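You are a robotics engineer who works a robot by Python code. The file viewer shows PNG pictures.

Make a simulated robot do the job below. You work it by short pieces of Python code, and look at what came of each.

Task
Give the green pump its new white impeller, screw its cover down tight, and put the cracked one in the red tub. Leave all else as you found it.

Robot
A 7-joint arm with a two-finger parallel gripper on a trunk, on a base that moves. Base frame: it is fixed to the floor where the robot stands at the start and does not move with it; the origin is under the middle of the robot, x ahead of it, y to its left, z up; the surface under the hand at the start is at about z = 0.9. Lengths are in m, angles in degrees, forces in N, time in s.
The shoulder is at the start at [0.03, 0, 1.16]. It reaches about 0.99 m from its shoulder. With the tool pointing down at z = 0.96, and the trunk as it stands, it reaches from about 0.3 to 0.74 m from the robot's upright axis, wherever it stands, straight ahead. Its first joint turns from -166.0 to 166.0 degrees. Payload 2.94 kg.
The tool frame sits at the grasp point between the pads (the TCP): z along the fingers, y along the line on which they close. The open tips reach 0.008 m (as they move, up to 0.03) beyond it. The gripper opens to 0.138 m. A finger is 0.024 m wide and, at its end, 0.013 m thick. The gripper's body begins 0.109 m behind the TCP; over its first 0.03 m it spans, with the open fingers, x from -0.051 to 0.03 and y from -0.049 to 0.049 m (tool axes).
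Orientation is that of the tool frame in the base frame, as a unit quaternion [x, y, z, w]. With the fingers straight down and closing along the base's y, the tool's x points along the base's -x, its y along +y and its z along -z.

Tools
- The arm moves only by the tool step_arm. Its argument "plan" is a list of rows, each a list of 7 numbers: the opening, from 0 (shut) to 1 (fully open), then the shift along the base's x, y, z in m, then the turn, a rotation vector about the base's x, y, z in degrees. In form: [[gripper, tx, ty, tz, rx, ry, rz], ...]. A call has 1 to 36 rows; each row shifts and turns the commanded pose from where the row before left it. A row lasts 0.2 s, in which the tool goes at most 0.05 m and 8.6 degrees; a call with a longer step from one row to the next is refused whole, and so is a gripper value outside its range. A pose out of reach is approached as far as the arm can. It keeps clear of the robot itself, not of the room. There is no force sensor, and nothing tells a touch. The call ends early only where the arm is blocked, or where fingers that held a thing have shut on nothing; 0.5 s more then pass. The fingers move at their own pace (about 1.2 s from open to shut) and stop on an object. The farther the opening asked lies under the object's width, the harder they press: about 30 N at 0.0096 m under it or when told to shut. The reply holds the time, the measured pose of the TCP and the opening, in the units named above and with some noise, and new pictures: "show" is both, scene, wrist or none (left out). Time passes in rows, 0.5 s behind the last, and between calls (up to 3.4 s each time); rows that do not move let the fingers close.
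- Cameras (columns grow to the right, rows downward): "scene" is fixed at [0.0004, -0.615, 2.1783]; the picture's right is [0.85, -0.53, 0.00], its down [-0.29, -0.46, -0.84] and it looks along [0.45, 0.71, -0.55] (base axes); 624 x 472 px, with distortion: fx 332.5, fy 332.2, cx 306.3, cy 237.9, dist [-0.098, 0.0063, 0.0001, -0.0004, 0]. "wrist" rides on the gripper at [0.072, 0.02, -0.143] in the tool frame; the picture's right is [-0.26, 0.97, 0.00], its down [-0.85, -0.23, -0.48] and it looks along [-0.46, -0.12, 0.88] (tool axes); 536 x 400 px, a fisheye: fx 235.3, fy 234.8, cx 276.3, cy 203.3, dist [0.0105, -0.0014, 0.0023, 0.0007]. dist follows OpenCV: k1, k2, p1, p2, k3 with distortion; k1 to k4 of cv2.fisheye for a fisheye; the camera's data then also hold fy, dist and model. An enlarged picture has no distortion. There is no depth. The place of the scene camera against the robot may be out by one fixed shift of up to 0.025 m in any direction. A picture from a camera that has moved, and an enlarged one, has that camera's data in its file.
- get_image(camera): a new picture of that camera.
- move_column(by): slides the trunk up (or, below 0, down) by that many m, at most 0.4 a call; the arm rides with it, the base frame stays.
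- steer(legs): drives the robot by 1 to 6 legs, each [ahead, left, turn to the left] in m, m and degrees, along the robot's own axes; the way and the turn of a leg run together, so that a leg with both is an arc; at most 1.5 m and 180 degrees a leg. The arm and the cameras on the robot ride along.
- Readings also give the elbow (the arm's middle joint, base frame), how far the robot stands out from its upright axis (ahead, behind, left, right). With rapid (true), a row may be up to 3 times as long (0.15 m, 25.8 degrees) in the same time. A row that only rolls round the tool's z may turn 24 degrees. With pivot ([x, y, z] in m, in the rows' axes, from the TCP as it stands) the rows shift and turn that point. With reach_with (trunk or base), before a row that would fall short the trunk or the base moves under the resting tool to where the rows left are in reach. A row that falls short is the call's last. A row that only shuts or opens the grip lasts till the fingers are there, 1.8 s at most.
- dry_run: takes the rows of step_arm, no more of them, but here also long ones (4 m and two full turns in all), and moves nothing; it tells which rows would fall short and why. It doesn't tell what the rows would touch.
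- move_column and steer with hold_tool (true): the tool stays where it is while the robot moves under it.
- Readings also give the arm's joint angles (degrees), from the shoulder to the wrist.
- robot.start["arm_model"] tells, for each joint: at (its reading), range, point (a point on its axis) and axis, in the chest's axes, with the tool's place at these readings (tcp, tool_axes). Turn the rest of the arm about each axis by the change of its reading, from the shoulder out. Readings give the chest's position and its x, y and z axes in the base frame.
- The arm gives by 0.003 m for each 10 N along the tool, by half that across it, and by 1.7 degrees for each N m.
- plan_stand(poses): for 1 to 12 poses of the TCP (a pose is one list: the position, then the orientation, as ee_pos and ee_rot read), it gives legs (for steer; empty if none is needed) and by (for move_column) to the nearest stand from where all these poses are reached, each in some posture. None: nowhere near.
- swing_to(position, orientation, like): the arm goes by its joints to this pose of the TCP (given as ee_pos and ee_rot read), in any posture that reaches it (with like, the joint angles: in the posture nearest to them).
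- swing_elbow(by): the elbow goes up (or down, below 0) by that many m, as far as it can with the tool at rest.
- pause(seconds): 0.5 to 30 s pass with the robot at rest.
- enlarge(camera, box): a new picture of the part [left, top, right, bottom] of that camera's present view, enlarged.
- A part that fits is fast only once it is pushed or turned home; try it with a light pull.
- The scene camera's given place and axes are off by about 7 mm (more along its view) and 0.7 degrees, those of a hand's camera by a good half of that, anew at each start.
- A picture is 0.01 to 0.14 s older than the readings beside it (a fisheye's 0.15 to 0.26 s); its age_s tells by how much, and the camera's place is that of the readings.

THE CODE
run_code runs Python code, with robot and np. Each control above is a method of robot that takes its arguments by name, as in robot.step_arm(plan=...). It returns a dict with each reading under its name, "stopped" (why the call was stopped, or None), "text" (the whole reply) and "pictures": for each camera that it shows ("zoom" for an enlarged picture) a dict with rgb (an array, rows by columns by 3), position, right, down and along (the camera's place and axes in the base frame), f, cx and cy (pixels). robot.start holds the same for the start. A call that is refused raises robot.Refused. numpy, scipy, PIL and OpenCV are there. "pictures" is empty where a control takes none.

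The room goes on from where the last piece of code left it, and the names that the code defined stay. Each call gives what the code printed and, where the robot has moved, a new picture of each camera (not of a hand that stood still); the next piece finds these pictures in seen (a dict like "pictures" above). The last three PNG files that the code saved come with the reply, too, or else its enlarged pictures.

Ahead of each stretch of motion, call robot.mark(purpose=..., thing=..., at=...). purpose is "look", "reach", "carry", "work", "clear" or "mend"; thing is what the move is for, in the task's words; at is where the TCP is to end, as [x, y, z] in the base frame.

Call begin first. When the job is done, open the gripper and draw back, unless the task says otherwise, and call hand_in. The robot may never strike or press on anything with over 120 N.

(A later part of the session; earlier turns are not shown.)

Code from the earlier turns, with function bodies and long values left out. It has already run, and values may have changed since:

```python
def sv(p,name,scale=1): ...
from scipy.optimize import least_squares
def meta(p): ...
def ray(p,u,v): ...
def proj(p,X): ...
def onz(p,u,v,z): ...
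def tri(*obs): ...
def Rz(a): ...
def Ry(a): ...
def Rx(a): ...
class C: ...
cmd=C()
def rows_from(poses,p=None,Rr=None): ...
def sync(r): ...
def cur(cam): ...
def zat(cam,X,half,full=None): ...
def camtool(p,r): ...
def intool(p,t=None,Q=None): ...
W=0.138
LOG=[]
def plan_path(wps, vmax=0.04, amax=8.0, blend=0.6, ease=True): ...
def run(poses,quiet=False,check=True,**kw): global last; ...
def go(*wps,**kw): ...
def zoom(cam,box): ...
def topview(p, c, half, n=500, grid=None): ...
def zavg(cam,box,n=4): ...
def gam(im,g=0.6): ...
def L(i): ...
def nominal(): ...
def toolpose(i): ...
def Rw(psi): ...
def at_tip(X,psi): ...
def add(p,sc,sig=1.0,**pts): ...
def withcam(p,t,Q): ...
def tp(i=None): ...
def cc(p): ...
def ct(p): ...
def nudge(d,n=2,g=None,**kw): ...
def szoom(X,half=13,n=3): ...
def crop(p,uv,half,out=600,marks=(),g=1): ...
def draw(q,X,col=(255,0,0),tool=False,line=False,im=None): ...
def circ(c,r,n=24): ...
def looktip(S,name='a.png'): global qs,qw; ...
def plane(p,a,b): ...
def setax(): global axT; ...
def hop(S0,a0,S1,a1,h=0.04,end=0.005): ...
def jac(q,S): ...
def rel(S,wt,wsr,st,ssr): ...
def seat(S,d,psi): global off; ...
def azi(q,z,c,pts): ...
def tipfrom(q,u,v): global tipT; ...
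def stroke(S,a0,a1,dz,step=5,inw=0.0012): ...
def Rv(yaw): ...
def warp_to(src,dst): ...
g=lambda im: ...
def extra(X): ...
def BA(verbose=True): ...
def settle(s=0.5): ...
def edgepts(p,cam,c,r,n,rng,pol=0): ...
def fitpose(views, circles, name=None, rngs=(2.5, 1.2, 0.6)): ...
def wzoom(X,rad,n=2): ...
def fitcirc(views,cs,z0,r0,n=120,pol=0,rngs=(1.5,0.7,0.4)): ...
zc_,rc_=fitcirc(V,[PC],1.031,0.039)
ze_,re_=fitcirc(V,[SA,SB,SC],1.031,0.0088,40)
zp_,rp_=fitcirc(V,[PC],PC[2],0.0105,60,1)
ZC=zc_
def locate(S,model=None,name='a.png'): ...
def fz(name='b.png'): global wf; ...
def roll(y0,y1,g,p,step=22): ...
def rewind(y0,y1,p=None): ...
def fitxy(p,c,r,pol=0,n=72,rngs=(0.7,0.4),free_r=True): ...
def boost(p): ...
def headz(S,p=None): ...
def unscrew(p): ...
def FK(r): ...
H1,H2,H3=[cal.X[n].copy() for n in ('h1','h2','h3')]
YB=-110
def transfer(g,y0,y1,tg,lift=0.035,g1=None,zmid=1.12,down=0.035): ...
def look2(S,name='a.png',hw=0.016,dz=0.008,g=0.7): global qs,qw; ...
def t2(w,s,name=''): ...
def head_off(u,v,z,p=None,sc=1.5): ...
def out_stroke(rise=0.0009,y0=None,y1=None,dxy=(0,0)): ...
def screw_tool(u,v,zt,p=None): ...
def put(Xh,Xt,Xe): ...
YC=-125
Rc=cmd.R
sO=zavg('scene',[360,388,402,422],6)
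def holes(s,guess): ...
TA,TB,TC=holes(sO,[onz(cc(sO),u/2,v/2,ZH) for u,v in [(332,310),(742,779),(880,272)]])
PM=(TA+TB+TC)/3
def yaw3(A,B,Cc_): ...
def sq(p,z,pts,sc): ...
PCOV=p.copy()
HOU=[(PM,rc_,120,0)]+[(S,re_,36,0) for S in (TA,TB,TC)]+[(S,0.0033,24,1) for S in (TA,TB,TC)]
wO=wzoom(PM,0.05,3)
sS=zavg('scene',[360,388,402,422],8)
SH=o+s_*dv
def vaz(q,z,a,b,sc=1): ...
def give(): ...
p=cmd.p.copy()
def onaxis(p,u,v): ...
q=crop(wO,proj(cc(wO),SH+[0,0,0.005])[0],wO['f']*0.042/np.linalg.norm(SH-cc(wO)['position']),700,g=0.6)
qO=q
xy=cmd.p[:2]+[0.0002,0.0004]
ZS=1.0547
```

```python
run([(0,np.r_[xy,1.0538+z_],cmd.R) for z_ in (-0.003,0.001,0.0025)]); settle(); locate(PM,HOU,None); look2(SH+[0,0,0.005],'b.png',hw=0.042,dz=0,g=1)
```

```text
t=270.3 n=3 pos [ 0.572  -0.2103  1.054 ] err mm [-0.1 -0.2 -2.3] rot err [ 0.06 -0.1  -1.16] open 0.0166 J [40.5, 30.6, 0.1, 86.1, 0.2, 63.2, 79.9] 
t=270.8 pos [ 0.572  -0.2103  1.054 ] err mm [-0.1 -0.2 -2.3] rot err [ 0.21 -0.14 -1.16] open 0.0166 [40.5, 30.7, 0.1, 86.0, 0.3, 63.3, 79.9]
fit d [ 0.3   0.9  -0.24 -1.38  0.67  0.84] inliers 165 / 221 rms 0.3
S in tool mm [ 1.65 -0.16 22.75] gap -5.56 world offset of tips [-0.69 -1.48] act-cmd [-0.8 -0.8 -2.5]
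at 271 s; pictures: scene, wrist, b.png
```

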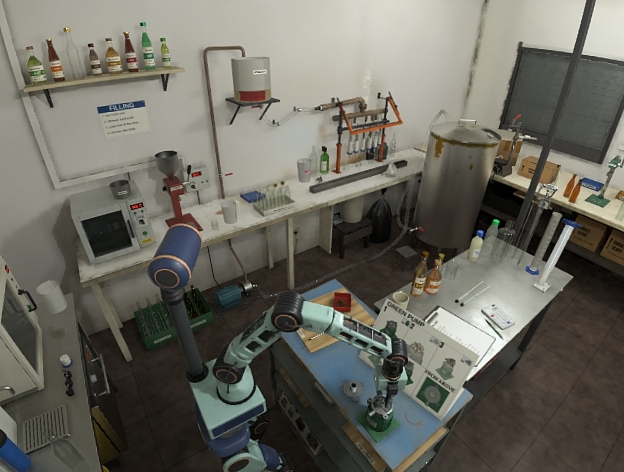

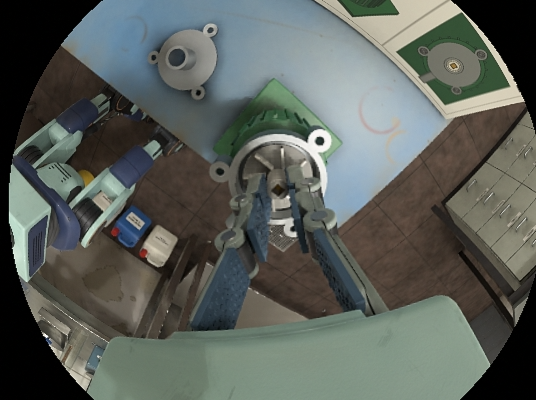

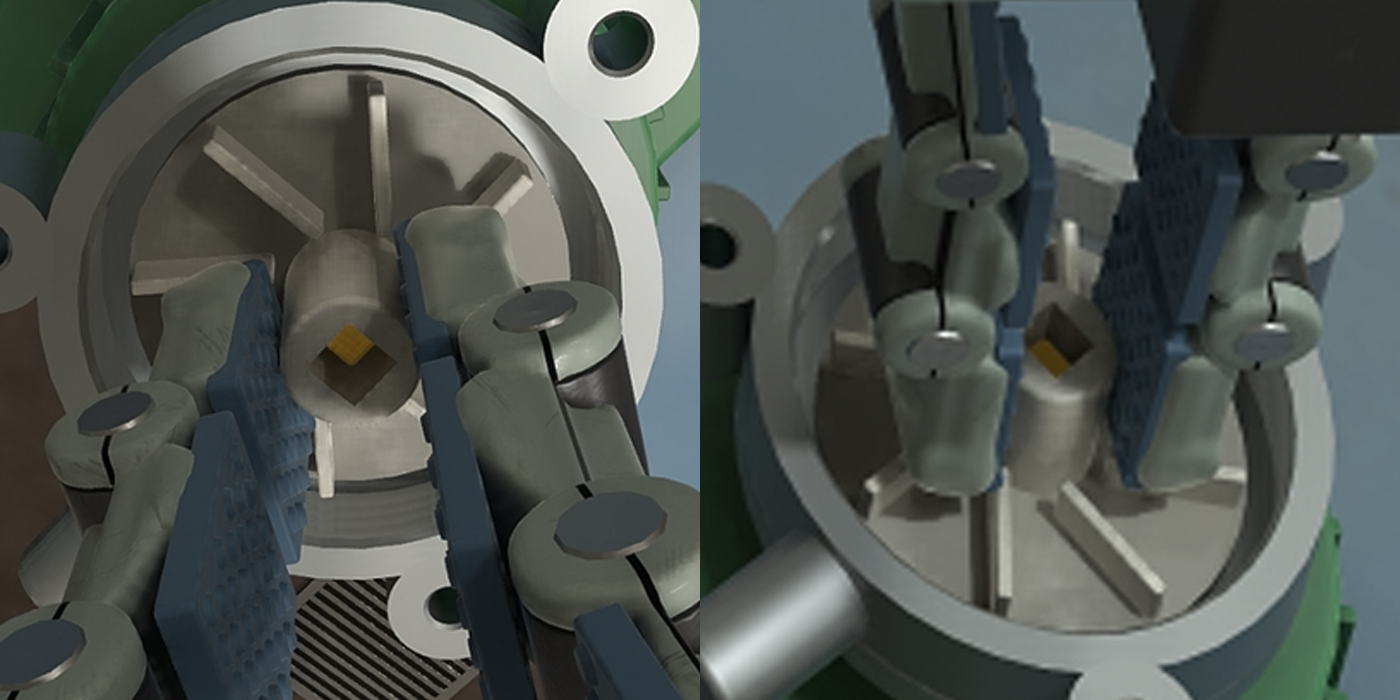

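```python
sK=szoom(PCOV-[0,0,0.03],22,3); zk=0.946-0.0391
Xk,_,_=fitxy(sK,np.r_[PCOV[:2],zk+zp_-zc_],rp_,1,rngs=(3,1)); print(Xk)
p=cmd.p-[0,0,0.0025]
robot.mark(purpose='clear',thing='new white impeller',at=(p+[0,0,0.04]).tolist())
run([(0,p,cmd.R),(0.027/W,p,cmd.R)])
tg=np.r_[Xk[:2]+[0.0007,0],0.9465]
robot.mark(purpose='reach',thing='cover',at=tg.tolist())
run(plan_path([(0.027/W,p+[0,0,0.022],cmd.R,0.018),(0.03/W,p+[0,0.015,0.04],cmd.R,0.03),(0.042/W,[0.578,-0.085,1.085],Rc),(0.045/W,[0.58,-0.052,1.02],Rc),(0.045/W,tg+[0,0,0.01],Rc,0.03),(0.045/W,tg,Rc,0.012)])); settle()
sI=zavg('scene',[360,388,402,422],6); sv(sI,'b.png',2); sv(wzoom(Xk-[0,0,0.02],0.06),'a.png',1.5)
```

```text
[ 0.5772 -0.0505  0.936 ]
t=271.5 n=2 pos [ 0.572  -0.2122  1.0523] err mm [-0.1 -2.1 -1.5] rot err [-0.26 -0.02 -1.16] open 0.0267 J [40.3, 30.7, -0.1, 86.1, -0.1, 63.0, 80.2] 
t=274.1 n=11 pos [ 0.5766 -0.0499  0.9426] err mm [-1.3  0.6 -3.9] rot err [ 0.2   0.11 -0.74] open 0.0442 J [26.7, 29.0, 2.6, 110.5, -1.5, 40.6, 102.4] 
t=274.6 pos [ 0.5765 -0.0502  0.9426] err mm [-1.4  0.3 -3.9] rot err [ 0.26  0.   -0.74] open 0.0442 [26.7, 29.0, 2.6, 110.5, -1.5, 40.5, 102.3]
at 275 s; pictures: scene, wrist, b.png, a.png
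```

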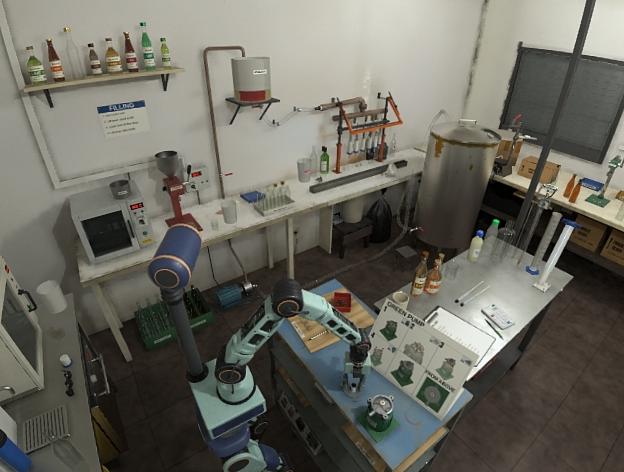

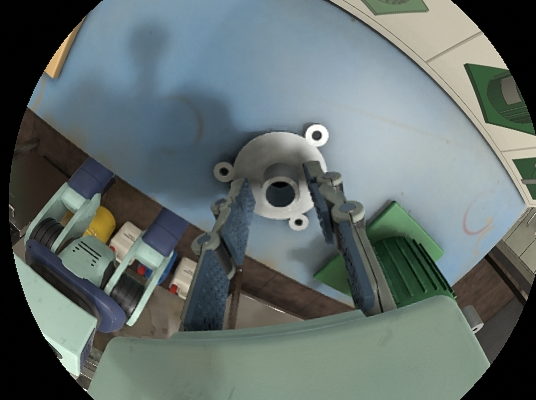

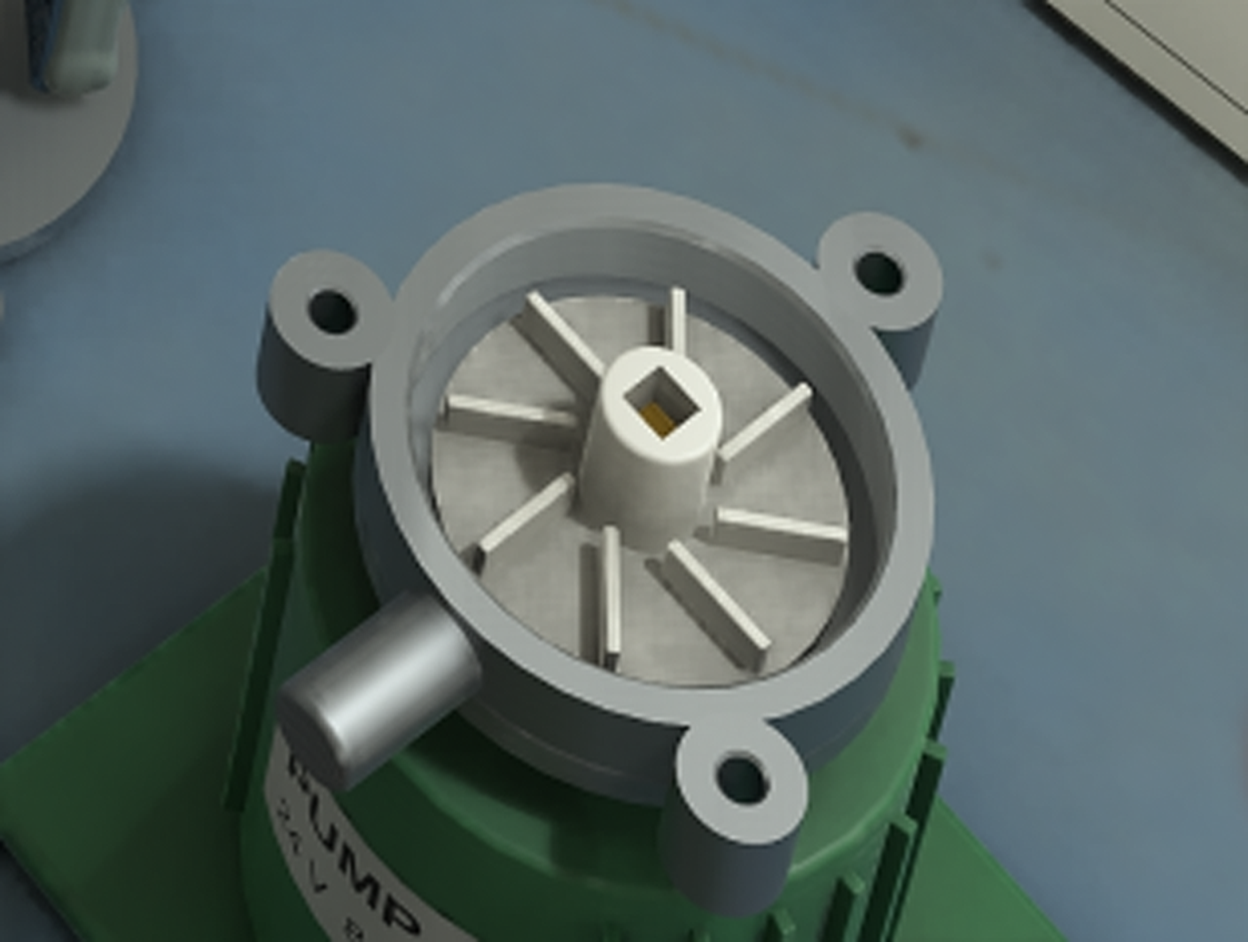

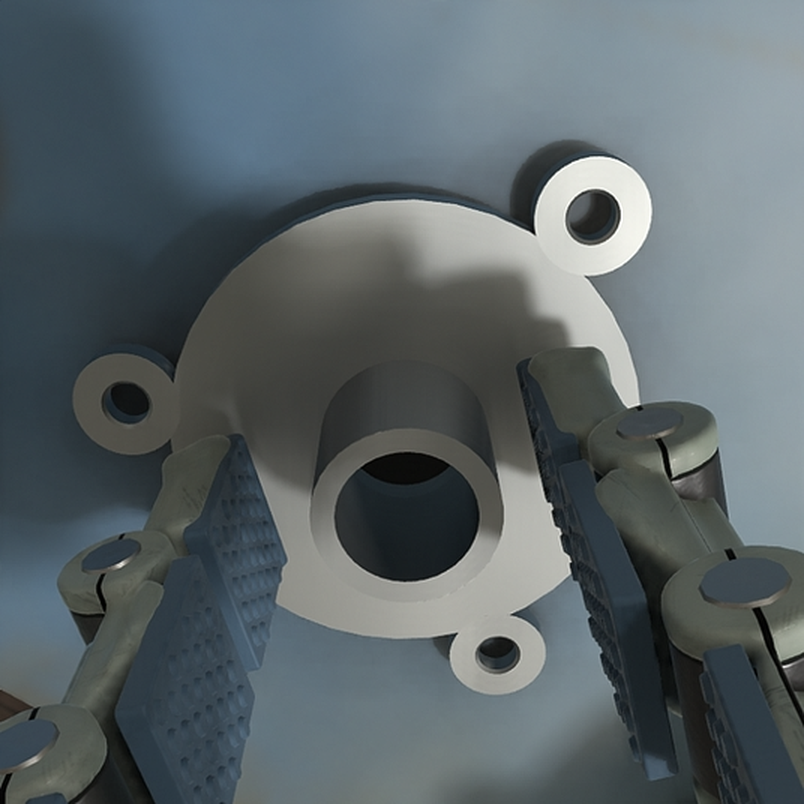

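```python
def cover_model(c,yaw):
    E=[c+Rz(yaw+a).apply([0.046,0,0]) for a in (120,-120,0)]
    return [(c,rc_,120,0),(c+[0,0,zp_-zc_],rp_,50,1)]+[(e,re_,36,0) for e in E]+[(e,0.0041,24,1) for e in E]
def fitcover(views,c,yaw,rngs=(2,1,0.5),name=None):
    x=np.r_[np.array(c)*1e3,yaw]; z0=x[2]
    for mm in rngs:
        E=[]
        for p in views:
            cam=cc(p); e=[edgepts(p,cam,c_,r,n,max(2,mm*1e-3*p['f']/np.linalg.norm(c_-cam['position'])),pol) for c_,r,n,pol in cover_model(x[:3]*1e-3,x[3])]
            X,U,N=[np.concatenate(z_) for z_ in zip(*e)]; E.append((cam,Rz(-x[3]).apply(X-x[:3]*1e-3),U,N))
        er=lambda x:np.concatenate([((proj(cam,Rz(x[3]).apply(X)+x[:3]*1e-3)-U)*N).sum(1) for cam,X,U,N in E])
        x=least_squares(er,x,loss='cauchy',f_scale=max(0.5,mm)).x
    e=er(x); print('cover',x.round(2),int((abs(e)<1).sum()),len(e))
    if name:
        ims=[]
        for p in views:
            H_,W_=p['rgb'].shape[:2]; q=crop(p,(W_/2,H_/2),H_/2,800)
            for c_,r,n,pol in cover_model(x[:3]*1e-3,x[3]): draw(q,circ(c_,r,n//2),(255,0,0))
            for c_,r,n,pol in HOU[1:4]: draw(q,circ(c_,r,n//2),(0,255,0))
            ims.append(q['rgb'])
        sv(np.hstack(ims),name)
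    return x[:3]*1e-3,x[3]
p=cmd.p+[0.0008,-0.0005,0]
run([(cmd.g,p,cmd.R),(0,p,cmd.R)]); settle()
c_,y_=fitcover([wzoom(Xk-[0,0,0.02],0.06)],np.r_[Xk[:2],zk],1.5)
t,Q=tp(); covT=Q.inv().apply(c_-t); print(covT)
YP=yaw3(TA,TB,TC); YC2=YC+YP-y_
tg=np.r_[PM[:2],ZC+0.019]-Rv(YC2).apply(covT)+[0.0004,0.0003,0.001]
robot.mark(purpose='carry',thing='cover',at=(tg-[0,0,0.019]).tolist())
run(plan_path([(0,p+[0,0,0.02],Rc,0.02),(0,[0.578,-0.055,1.055],Rc),(0,[0.577,-0.085,1.105],Rv(YC2)),(0,tg+[0,0.015,0.016],Rv(YC2)),(0,tg+[0,0,0.006],Rv(YC2),0.02),(0,tg,Rv(YC2),0.01)])); settle()
def covnow(name='a.png'):
    t,Q=tp(); c0=t+Q.apply(covT); w=wzoom(c0,0.06); s=szoom(c0-[0,0,0.005],18,4)
    return fitcover([w,s],c0,YP,name=name)
c_,y_=covnow(); print((c_-PM)*1000,y_-YP)
```

```text
t=275.5 n=2 pos [ 0.5772 -0.0512  0.9449] err mm [-1.5 -0.2 -1.6] rot err [ 0.15 -0.05 -0.74] open 0.0275 J [26.7, 29.0, 2.5, 110.2, -1.5, 40.8, 102.3] 
t=276.0 pos [ 0.5772 -0.0512  0.9449] err mm [-1.5 -0.2 -1.6] rot err [ 0.15 -0.05 -0.74] open 0.0275 [26.7, 29.0, 2.6, 110.2, -1.5, 40.8, 102.3]
cover [577.29 -50.7  907.3    1.33] 263 269
[ 0.001  -0.0002  0.0375]
t=278.8 n=11 pos [ 0.5708 -0.2084  1.0871] err mm [-1.2  1.5 -1.4] rot err [-0.1  -0.05 -0.92] open 0.0275 J [39.9, 28.4, -0.6, 84.1, 0.4, 67.4, 84.2] 
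t=279.3 pos [ 0.5709 -0.2083  1.0873] err mm [-1.1  1.6 -1.2] rot err [-0.1  -0.05 -0.92] open 0.0275 [39.9, 28.3, -0.6, 84.1, 0.4, 67.4, 84.3]
cover [ 570.1  -208.85 1049.83    1.89] 316 428
[-1.9679  0.3853 23.5846] -0.3821298251959728
at 279 s; pictures: scene, wrist, a.png
```

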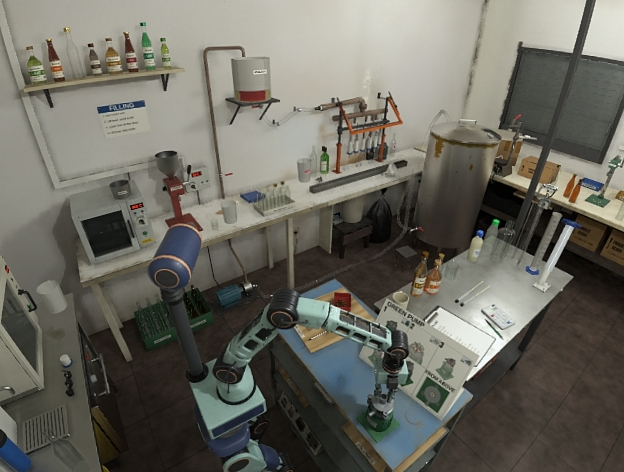

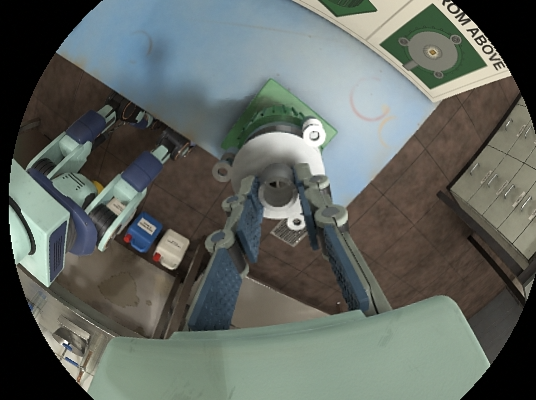

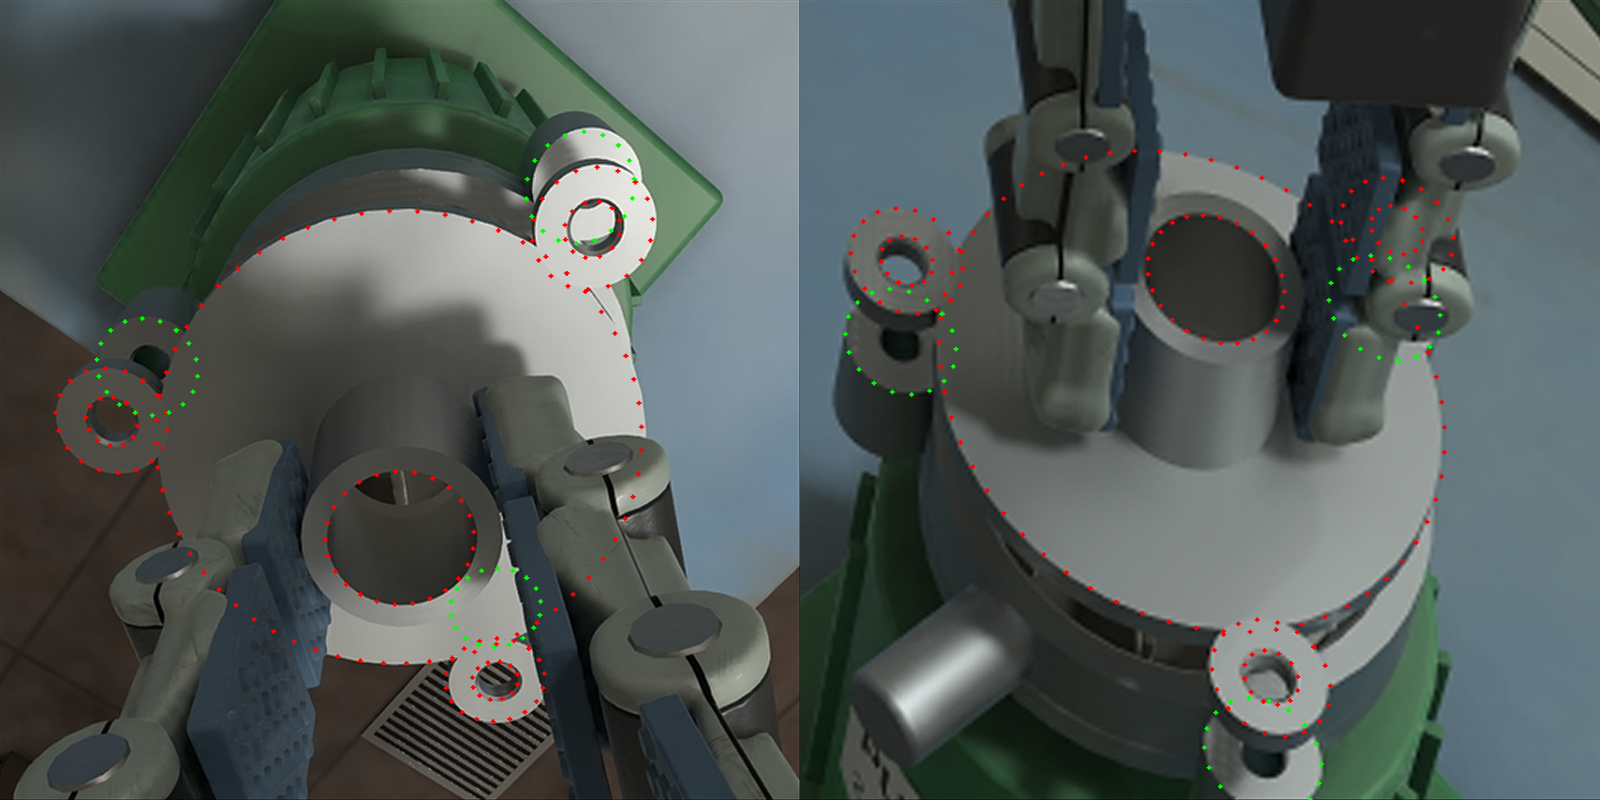

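```python
YC2+=0.4; p=cmd.p+[0.0017,-0.0006,0]
run([(0,p-[0,0,z_],Rv(YC2)) for z_ in (0.003,0.007,0.011,0.014)]); settle()
c_,y_=covnow(); print((c_-PM)*1000,y_-YP)
def covs():
    t,Q=tp(); c0=t+Q.apply(covT); s=szoom(c0-[0,0,0.005],18,5); out=[]
    for T in (TA,TB):
        E,r2,n2=fitxy(s,np.r_[T[:2]+(c0-PM)[:2],c0[2]],re_,0,60,rngs=(1.2,0.7)); X,_,_=fitxy(s,E,0.0041,1,40,rngs=(1,0.7)); print('ear-boss mm',((E-T)*1000).round(2),((X-T)*1000).round(2))
covs()
```

```text
t=280.4 n=4 pos [ 0.5733 -0.2109  1.0724] err mm [-0.4 -0.4 -2.1] rot err [-0.1  -0.05 -0.91] open 0.0275 J [39.8, 29.6, -0.6, 84.4, 0.4, 65.8, 83.8] 
t=280.9 pos [ 0.5733 -0.2108  1.0725] err mm [-0.4 -0.3 -2. ] rot err [-0.1  -0.05 -0.91] open 0.0275 [39.8, 29.6, -0.6, 84.4, 0.4, 65.8, 83.8]
cover [ 573.12 -210.61 1035.38    2.49] 373 479
[ 1.0539 -1.3709  9.1394] 0.21210335249253376
ear-boss mm [ 0.17 -1.38  9.56] [-0.26 -1.52  9.56]
ear-boss mm [ 0.81 -1.14  9.56] [ 0.85 -1.37  9.56]
at 281 s; pictures: scene, wrist, a.png
```

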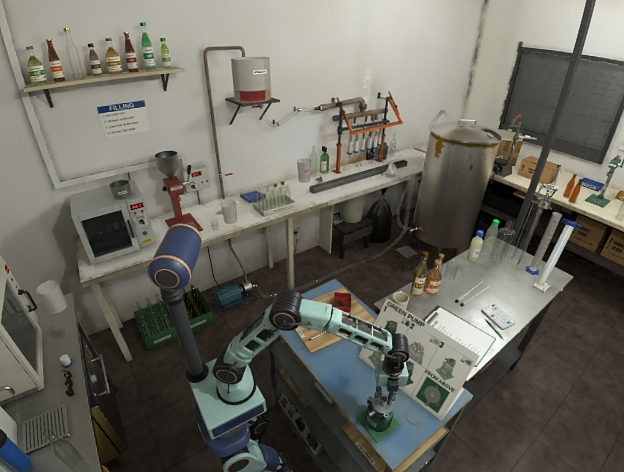

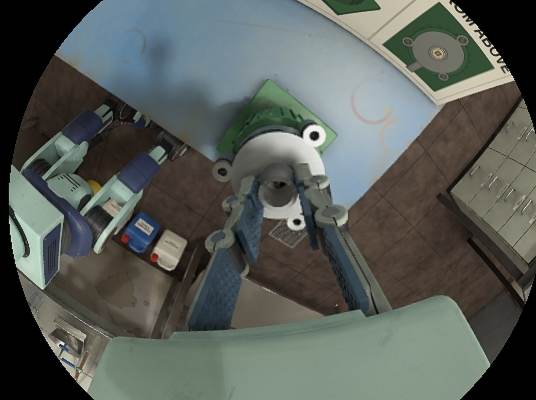

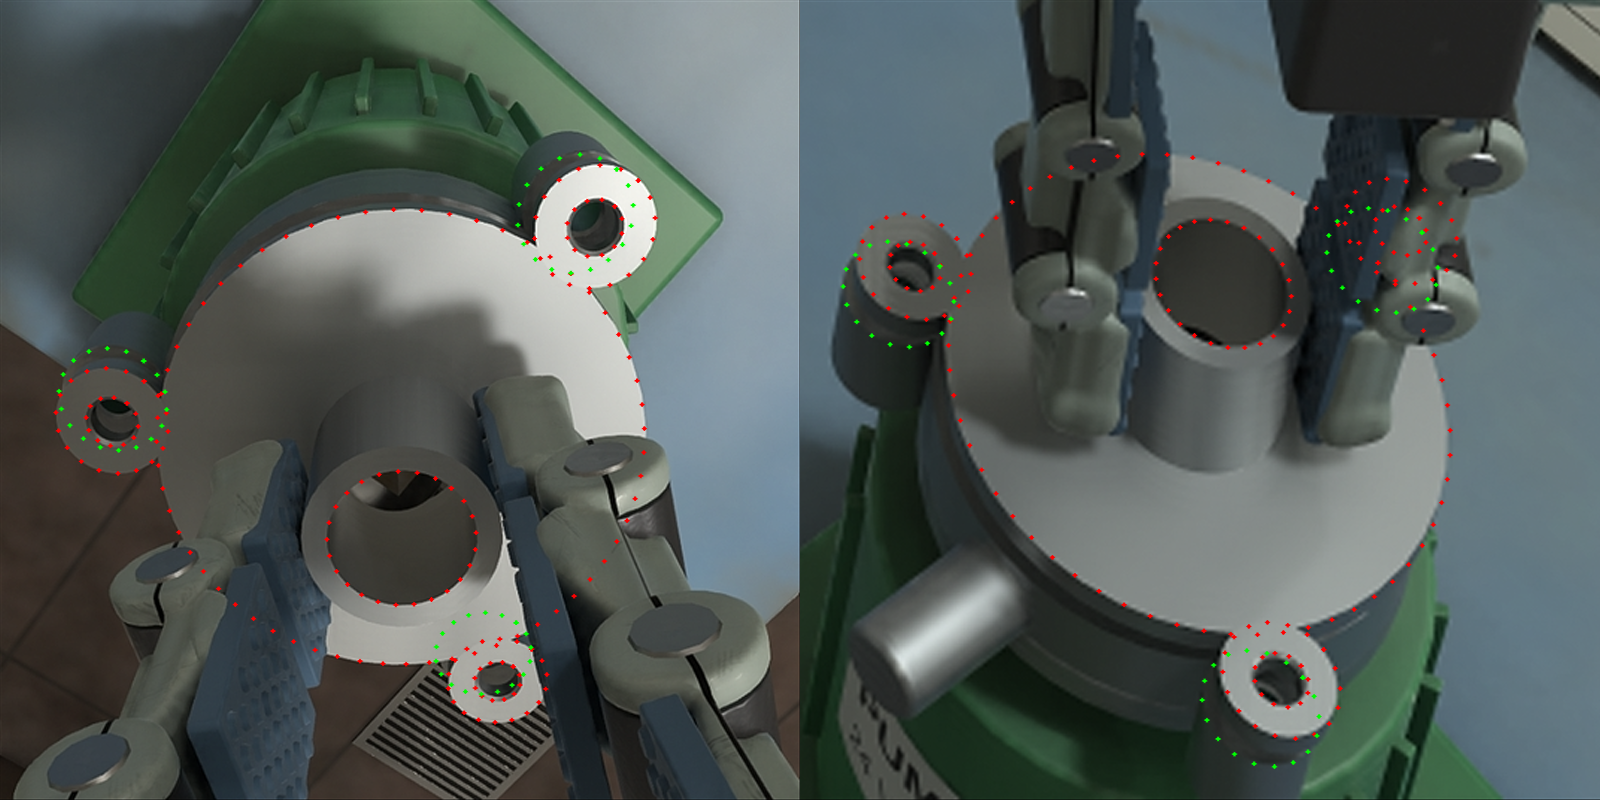

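```python
YC2-=0.2; p=cmd.p+[-0.0006,0.0008,0]
run([(0,p-[0,0,z_],Rv(YC2)) for z_ in (0.0015,0.0035,0.0055,0.007)]); settle()
c_,y_=covnow(); print((c_-PM)*1000,y_-YP); covs()
```

```text
t=281.9 n=4 pos [ 0.5737 -0.2098  1.069 ] err mm [ 0.6 -0.1  1.5] rot err [ 0.05 -0.1  -0.71] open 0.0275 J [39.8, 29.9, -0.7, 84.7, 0.4, 65.2, 83.8] 
t=282.4 pos [ 0.5736 -0.2098  1.069 ] err mm [ 0.5 -0.1  1.5] rot err [ 0.05 -0.1  -0.71] open 0.0275 [39.8, 30.0, -0.7, 84.7, 0.5, 65.3, 83.8]
cover [ 573.33 -210.1  1030.83    2.42] 364 473
[ 1.2644 -0.8608  4.5841] 0.14144950482177432
ear-boss mm [ 0.57 -0.67  4.87] [ 0.3  -0.95  4.87]
ear-boss mm [ 1.05 -0.61  4.87] [ 1.13 -0.75  4.87]
at 282 s; pictures: scene, wrist, a.png
```

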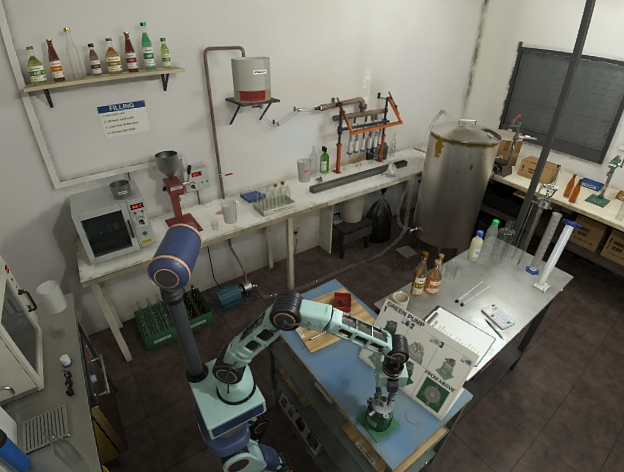

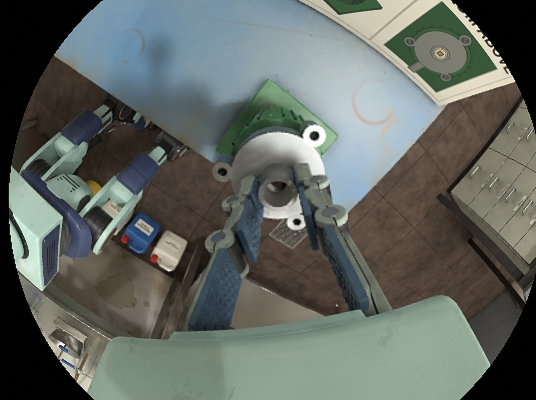

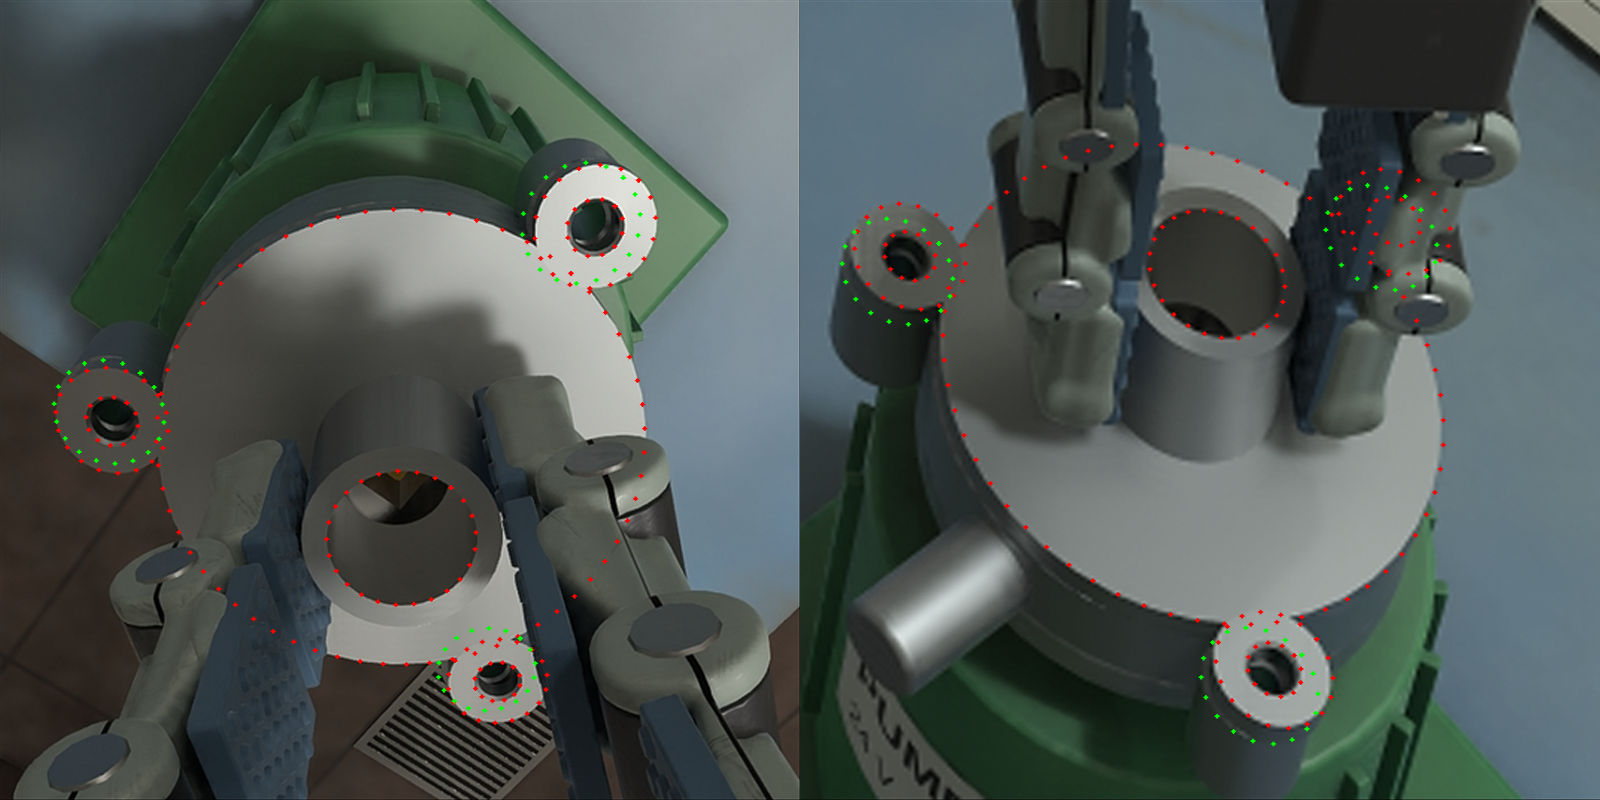

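```python
nudge([-0.0011,0.0008,0.001],2); settle()
c_,y_=covnow(); print((c_-PM)*1000,y_-YP); covs()
```

```text
t=283.1 n=2 pos [ 0.5723 -0.2098  1.0691] err mm [ 0.3 -0.9  0.6] rot err [-0.15 -0.21 -0.71] open 0.0275 J [39.7, 29.5, -0.7, 85.4, 0.4, 64.8, 83.8] 
t=283.6 pos [ 0.5723 -0.2098  1.0691] err mm [ 0.3 -0.9  0.6] rot err [-0.15 -0.21 -0.71] open 0.0275 [39.7, 29.5, -0.7, 85.4, 0.4, 64.8, 83.8]
cover [ 572.68 -209.48 1031.25    2.17] 311 381
[ 0.6161 -0.2449  5.0069] -0.10943281746447608
ear-boss mm [-0.58  0.4   5.46] [-0.95  0.18  5.46]
ear-boss mm [-0.36  0.39  5.46] [-0.65  0.16  5.46]
at 284 s; pictures: scene, wrist, a.png
```

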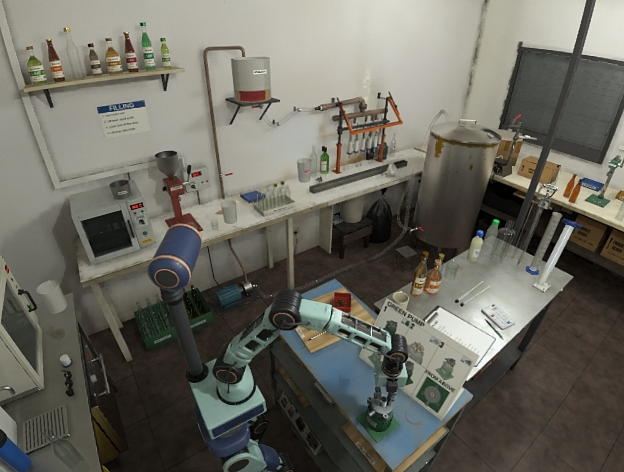

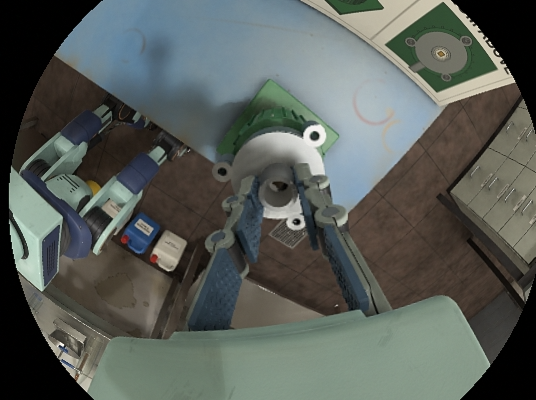

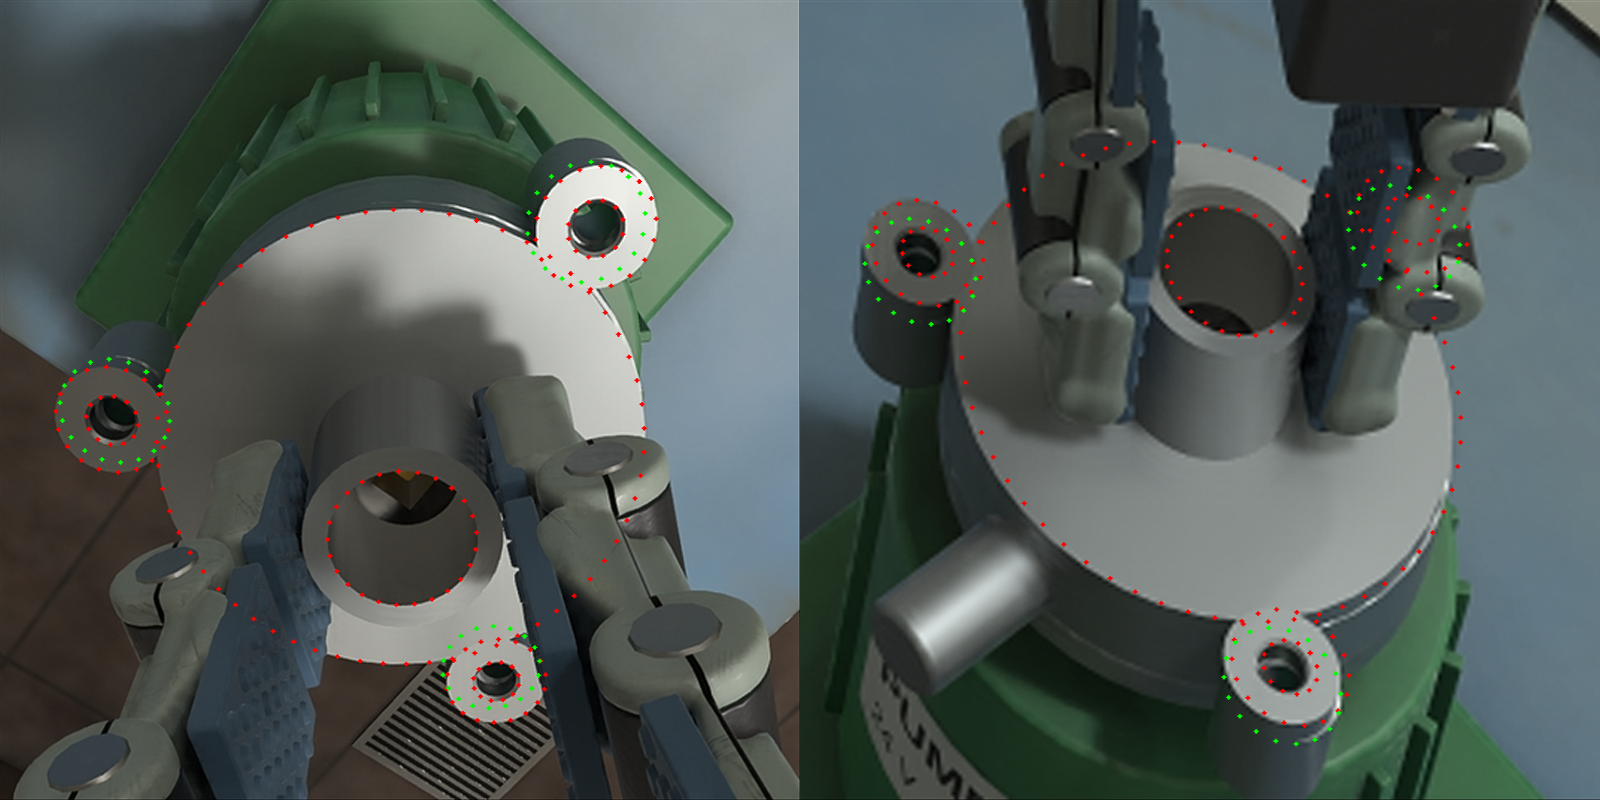

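```python
robot.mark(purpose='clear',thing='cover',at=(cmd.p+[0,0,0.04]).tolist())
run([(0.04/W,cmd.p.copy(),cmd.R)])
tg=np.r_[H1[:2]+[0.0005,0],0.962]; p=cmd.p.copy()
robot.mark(purpose='reach',thing='cover screw',at=[*H1[:2],0.9466])
run(plan_path([(0.04/W,p+[0,0,0.03],cmd.R,0.02),(0.04/W,p+[0.002,0.035,0.045],cmd.R),(0.026/W,[0.59,0.12,1.07],Rv(-118)),(0.02/W,tg+[0,-0.02,0.035],Rv(YB)),(0.02/W,tg+[0,0,0.008],Rv(YB),0.025),(0.02/W,tg,Rv(YB),0.012)],vmax=0.045)); settle()
sP=zavg('scene',[360,388,402,422],6); sv(sP,'c.png',2)
def blocklook():
    global wB,sB
    wB=wzoom(H2+[0,0,0.004],0.048,3); sB=szoom(H2,12,8)
    ims=[];ims2=[]
    global BW,BS
    BW=[];BS=[]
    for H in (H1,H2,H3):
        M=H+[0,0,0.0078]; w=wzoom(M,0.015,2); cw=cc(w)
        a=crop(w,proj(cw,M)[0],w['f']*0.011/np.linalg.norm(M-cw['position']),440,g=0.7); b=crop(sB,proj(cc(sB),M)[0],sB['f']*0.011/1.7,440,g=0.7); BW.append(a); BS.append(b)
    sv(np.vstack([np.hstack([a['rgb'] for a in BW]),np.hstack([a['rgb'] for a in BS])]),'a.png'); sv(wB,'b.png',1.5)
blocklook()
```

```text
t=284.4 n=1 pos [ 0.5726 -0.2083  1.0675] err mm [ 0.6  0.6 -1. ] rot err [ 0.15  0.21 -0.61] open 0.0404 J [39.6, 29.9, -0.7, 85.0, 0.4, 65.4, 83.9] 
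t=288.3 n=17 pos [0.6018 0.3216 0.9603] err mm [ 0.7 -1.4 -1.7] rot err [ 0.12  0.23 -0.78] open 0.0217 J [-9.6, 30.5, 16.3, 105.6, -11.4, 45.5, 142.5] 
t=288.8 pos [0.602  0.3212 0.9604] err mm [ 0.9 -1.8 -1.6] rot err [ 0.25  0.04 -0.78] open 0.0217 [-9.5, 30.5, 16.3, 105.7, -11.4, 45.4, 142.5]
at 289 s; pictures: scene, wrist, c.png, a.png, b.png
```

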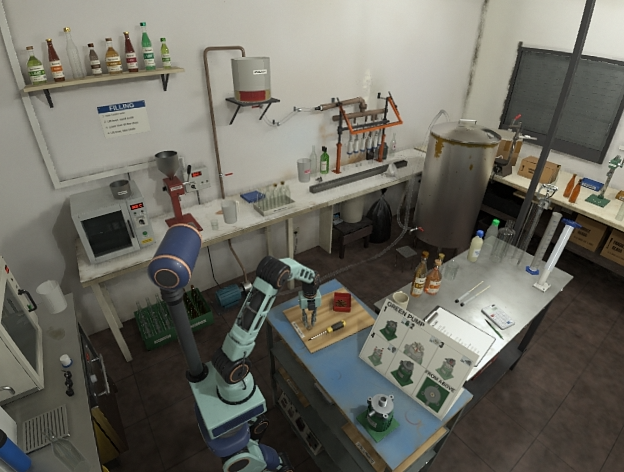

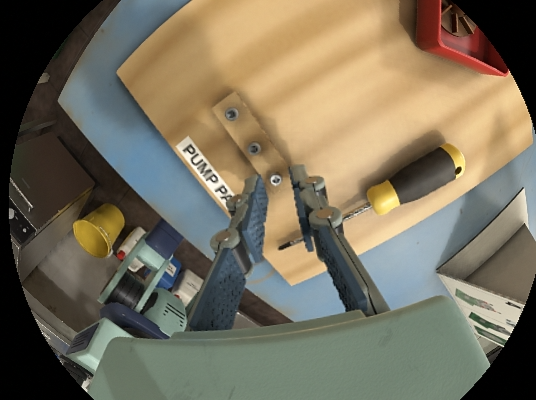

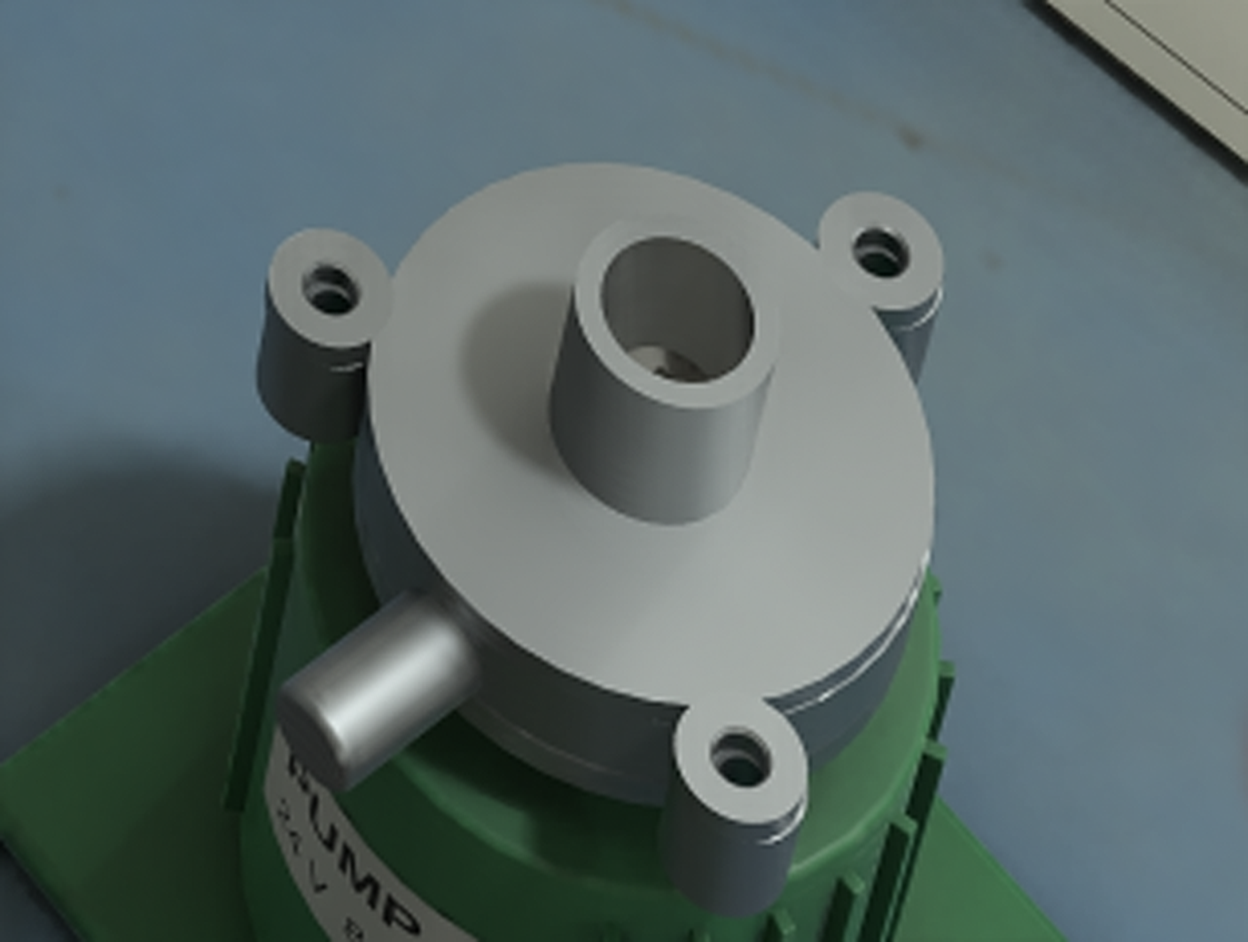

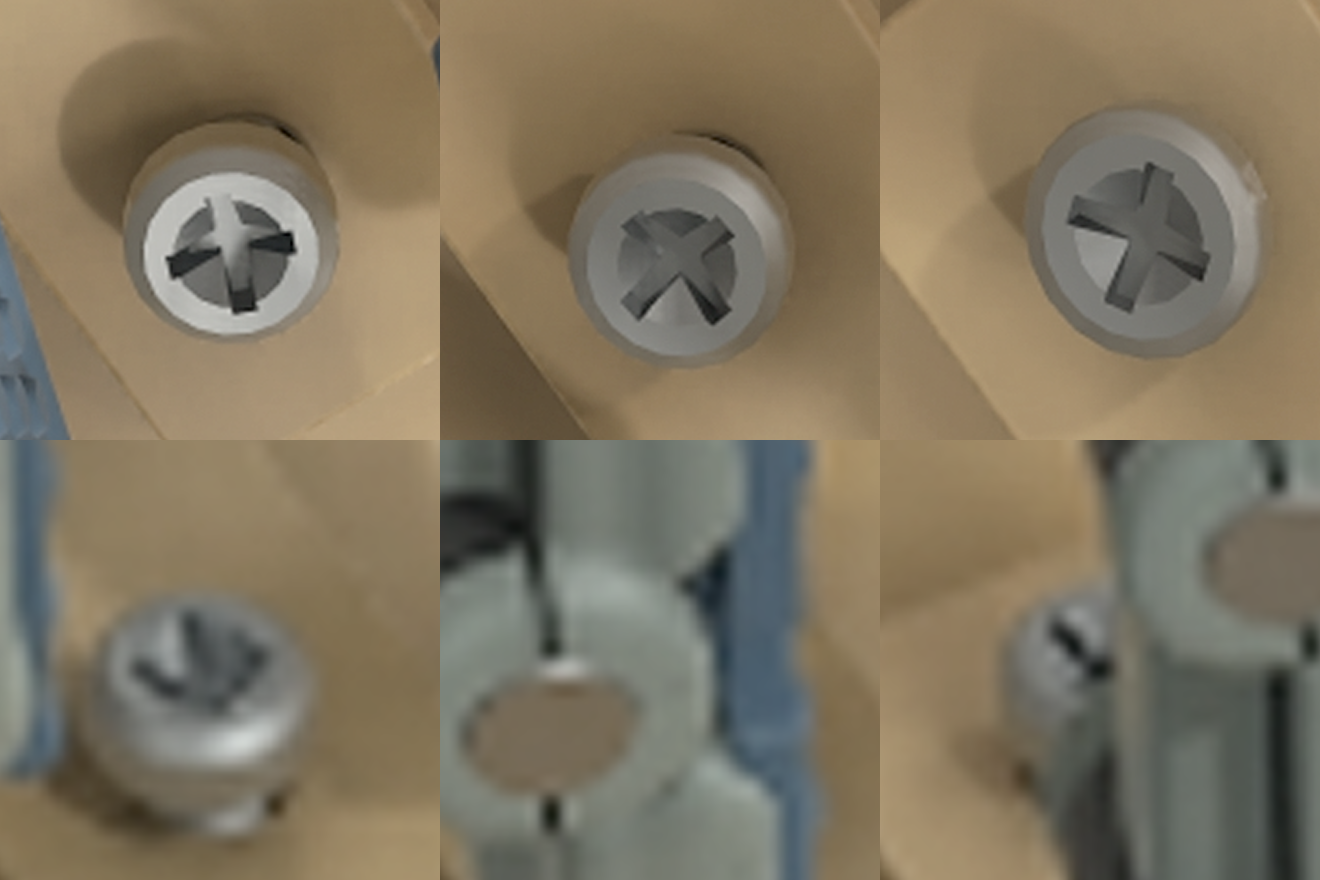

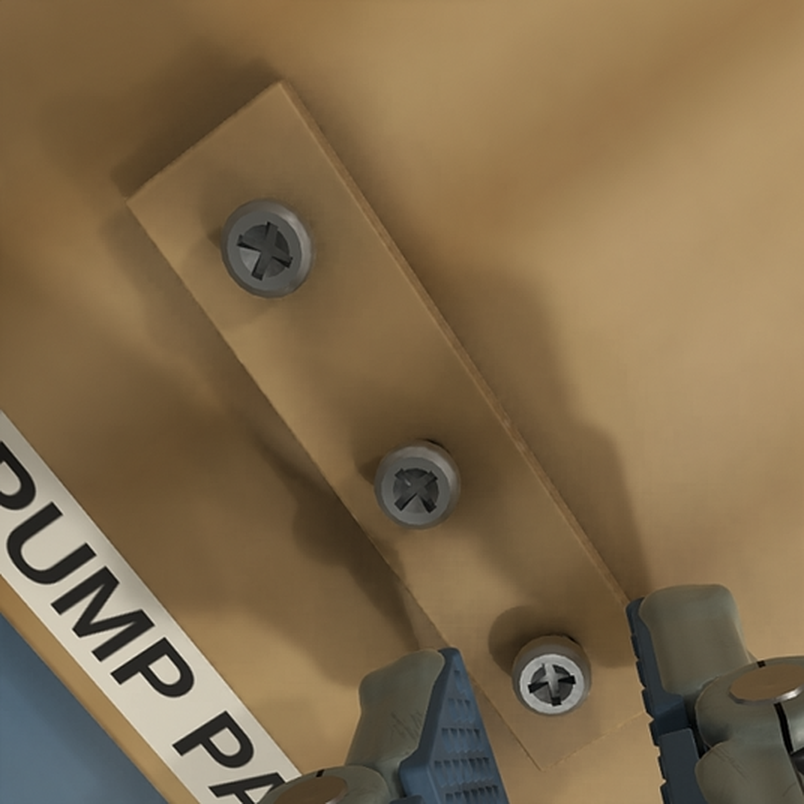

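```python
K1,e=tri((cc(BW[0]),231,254),(cc(BS[0]),200,222)); print(K1,e)
K=[onz(cc(BW[i]),u,v,0.9226) for i,(u,v) in enumerate([(231,254),(236,268),(258,237)])]; print(K)
def pick(Kw):
    t,Q=tp(); d=Kw-(t+Q.apply([0,0,0.0238])); print(d*1000); p0=cmd.p.copy()
    run([(cmd.g,p0+d*[1,1,s],cmd.R) for s in (0.5,0.85,1)]); settle(); fz()
pick(K[0])
```

```text
[0.5997 0.3221 0.9238] [0.0007, 0.0007]
[array([0.5999, 0.3212, 0.9226]), array([0.6015, 0.3528, 0.9226]), array([0.6049, 0.3855, 0.9226])]
[ -1.8285   0.9254 -13.9743]
t=289.6 n=3 pos [0.6003 0.3231 0.9483] err mm [ 1.1 -0.9  0.3] rot err [ 0.25  0.04 -0.78] open 0.0217 J [-10.1, 31.5, 15.7, 106.5, -11.8, 43.5, 143.0] 
t=290.1 pos [0.6    0.3231 0.9483] err mm [ 0.8 -0.9  0.3] rot err [ 0.25  0.04 -0.78] open 0.0217 [-10.1, 31.5, 15.7, 106.6, -11.8, 43.5, 143.0]
at 290 s; pictures: scene, wrist, b.png
```

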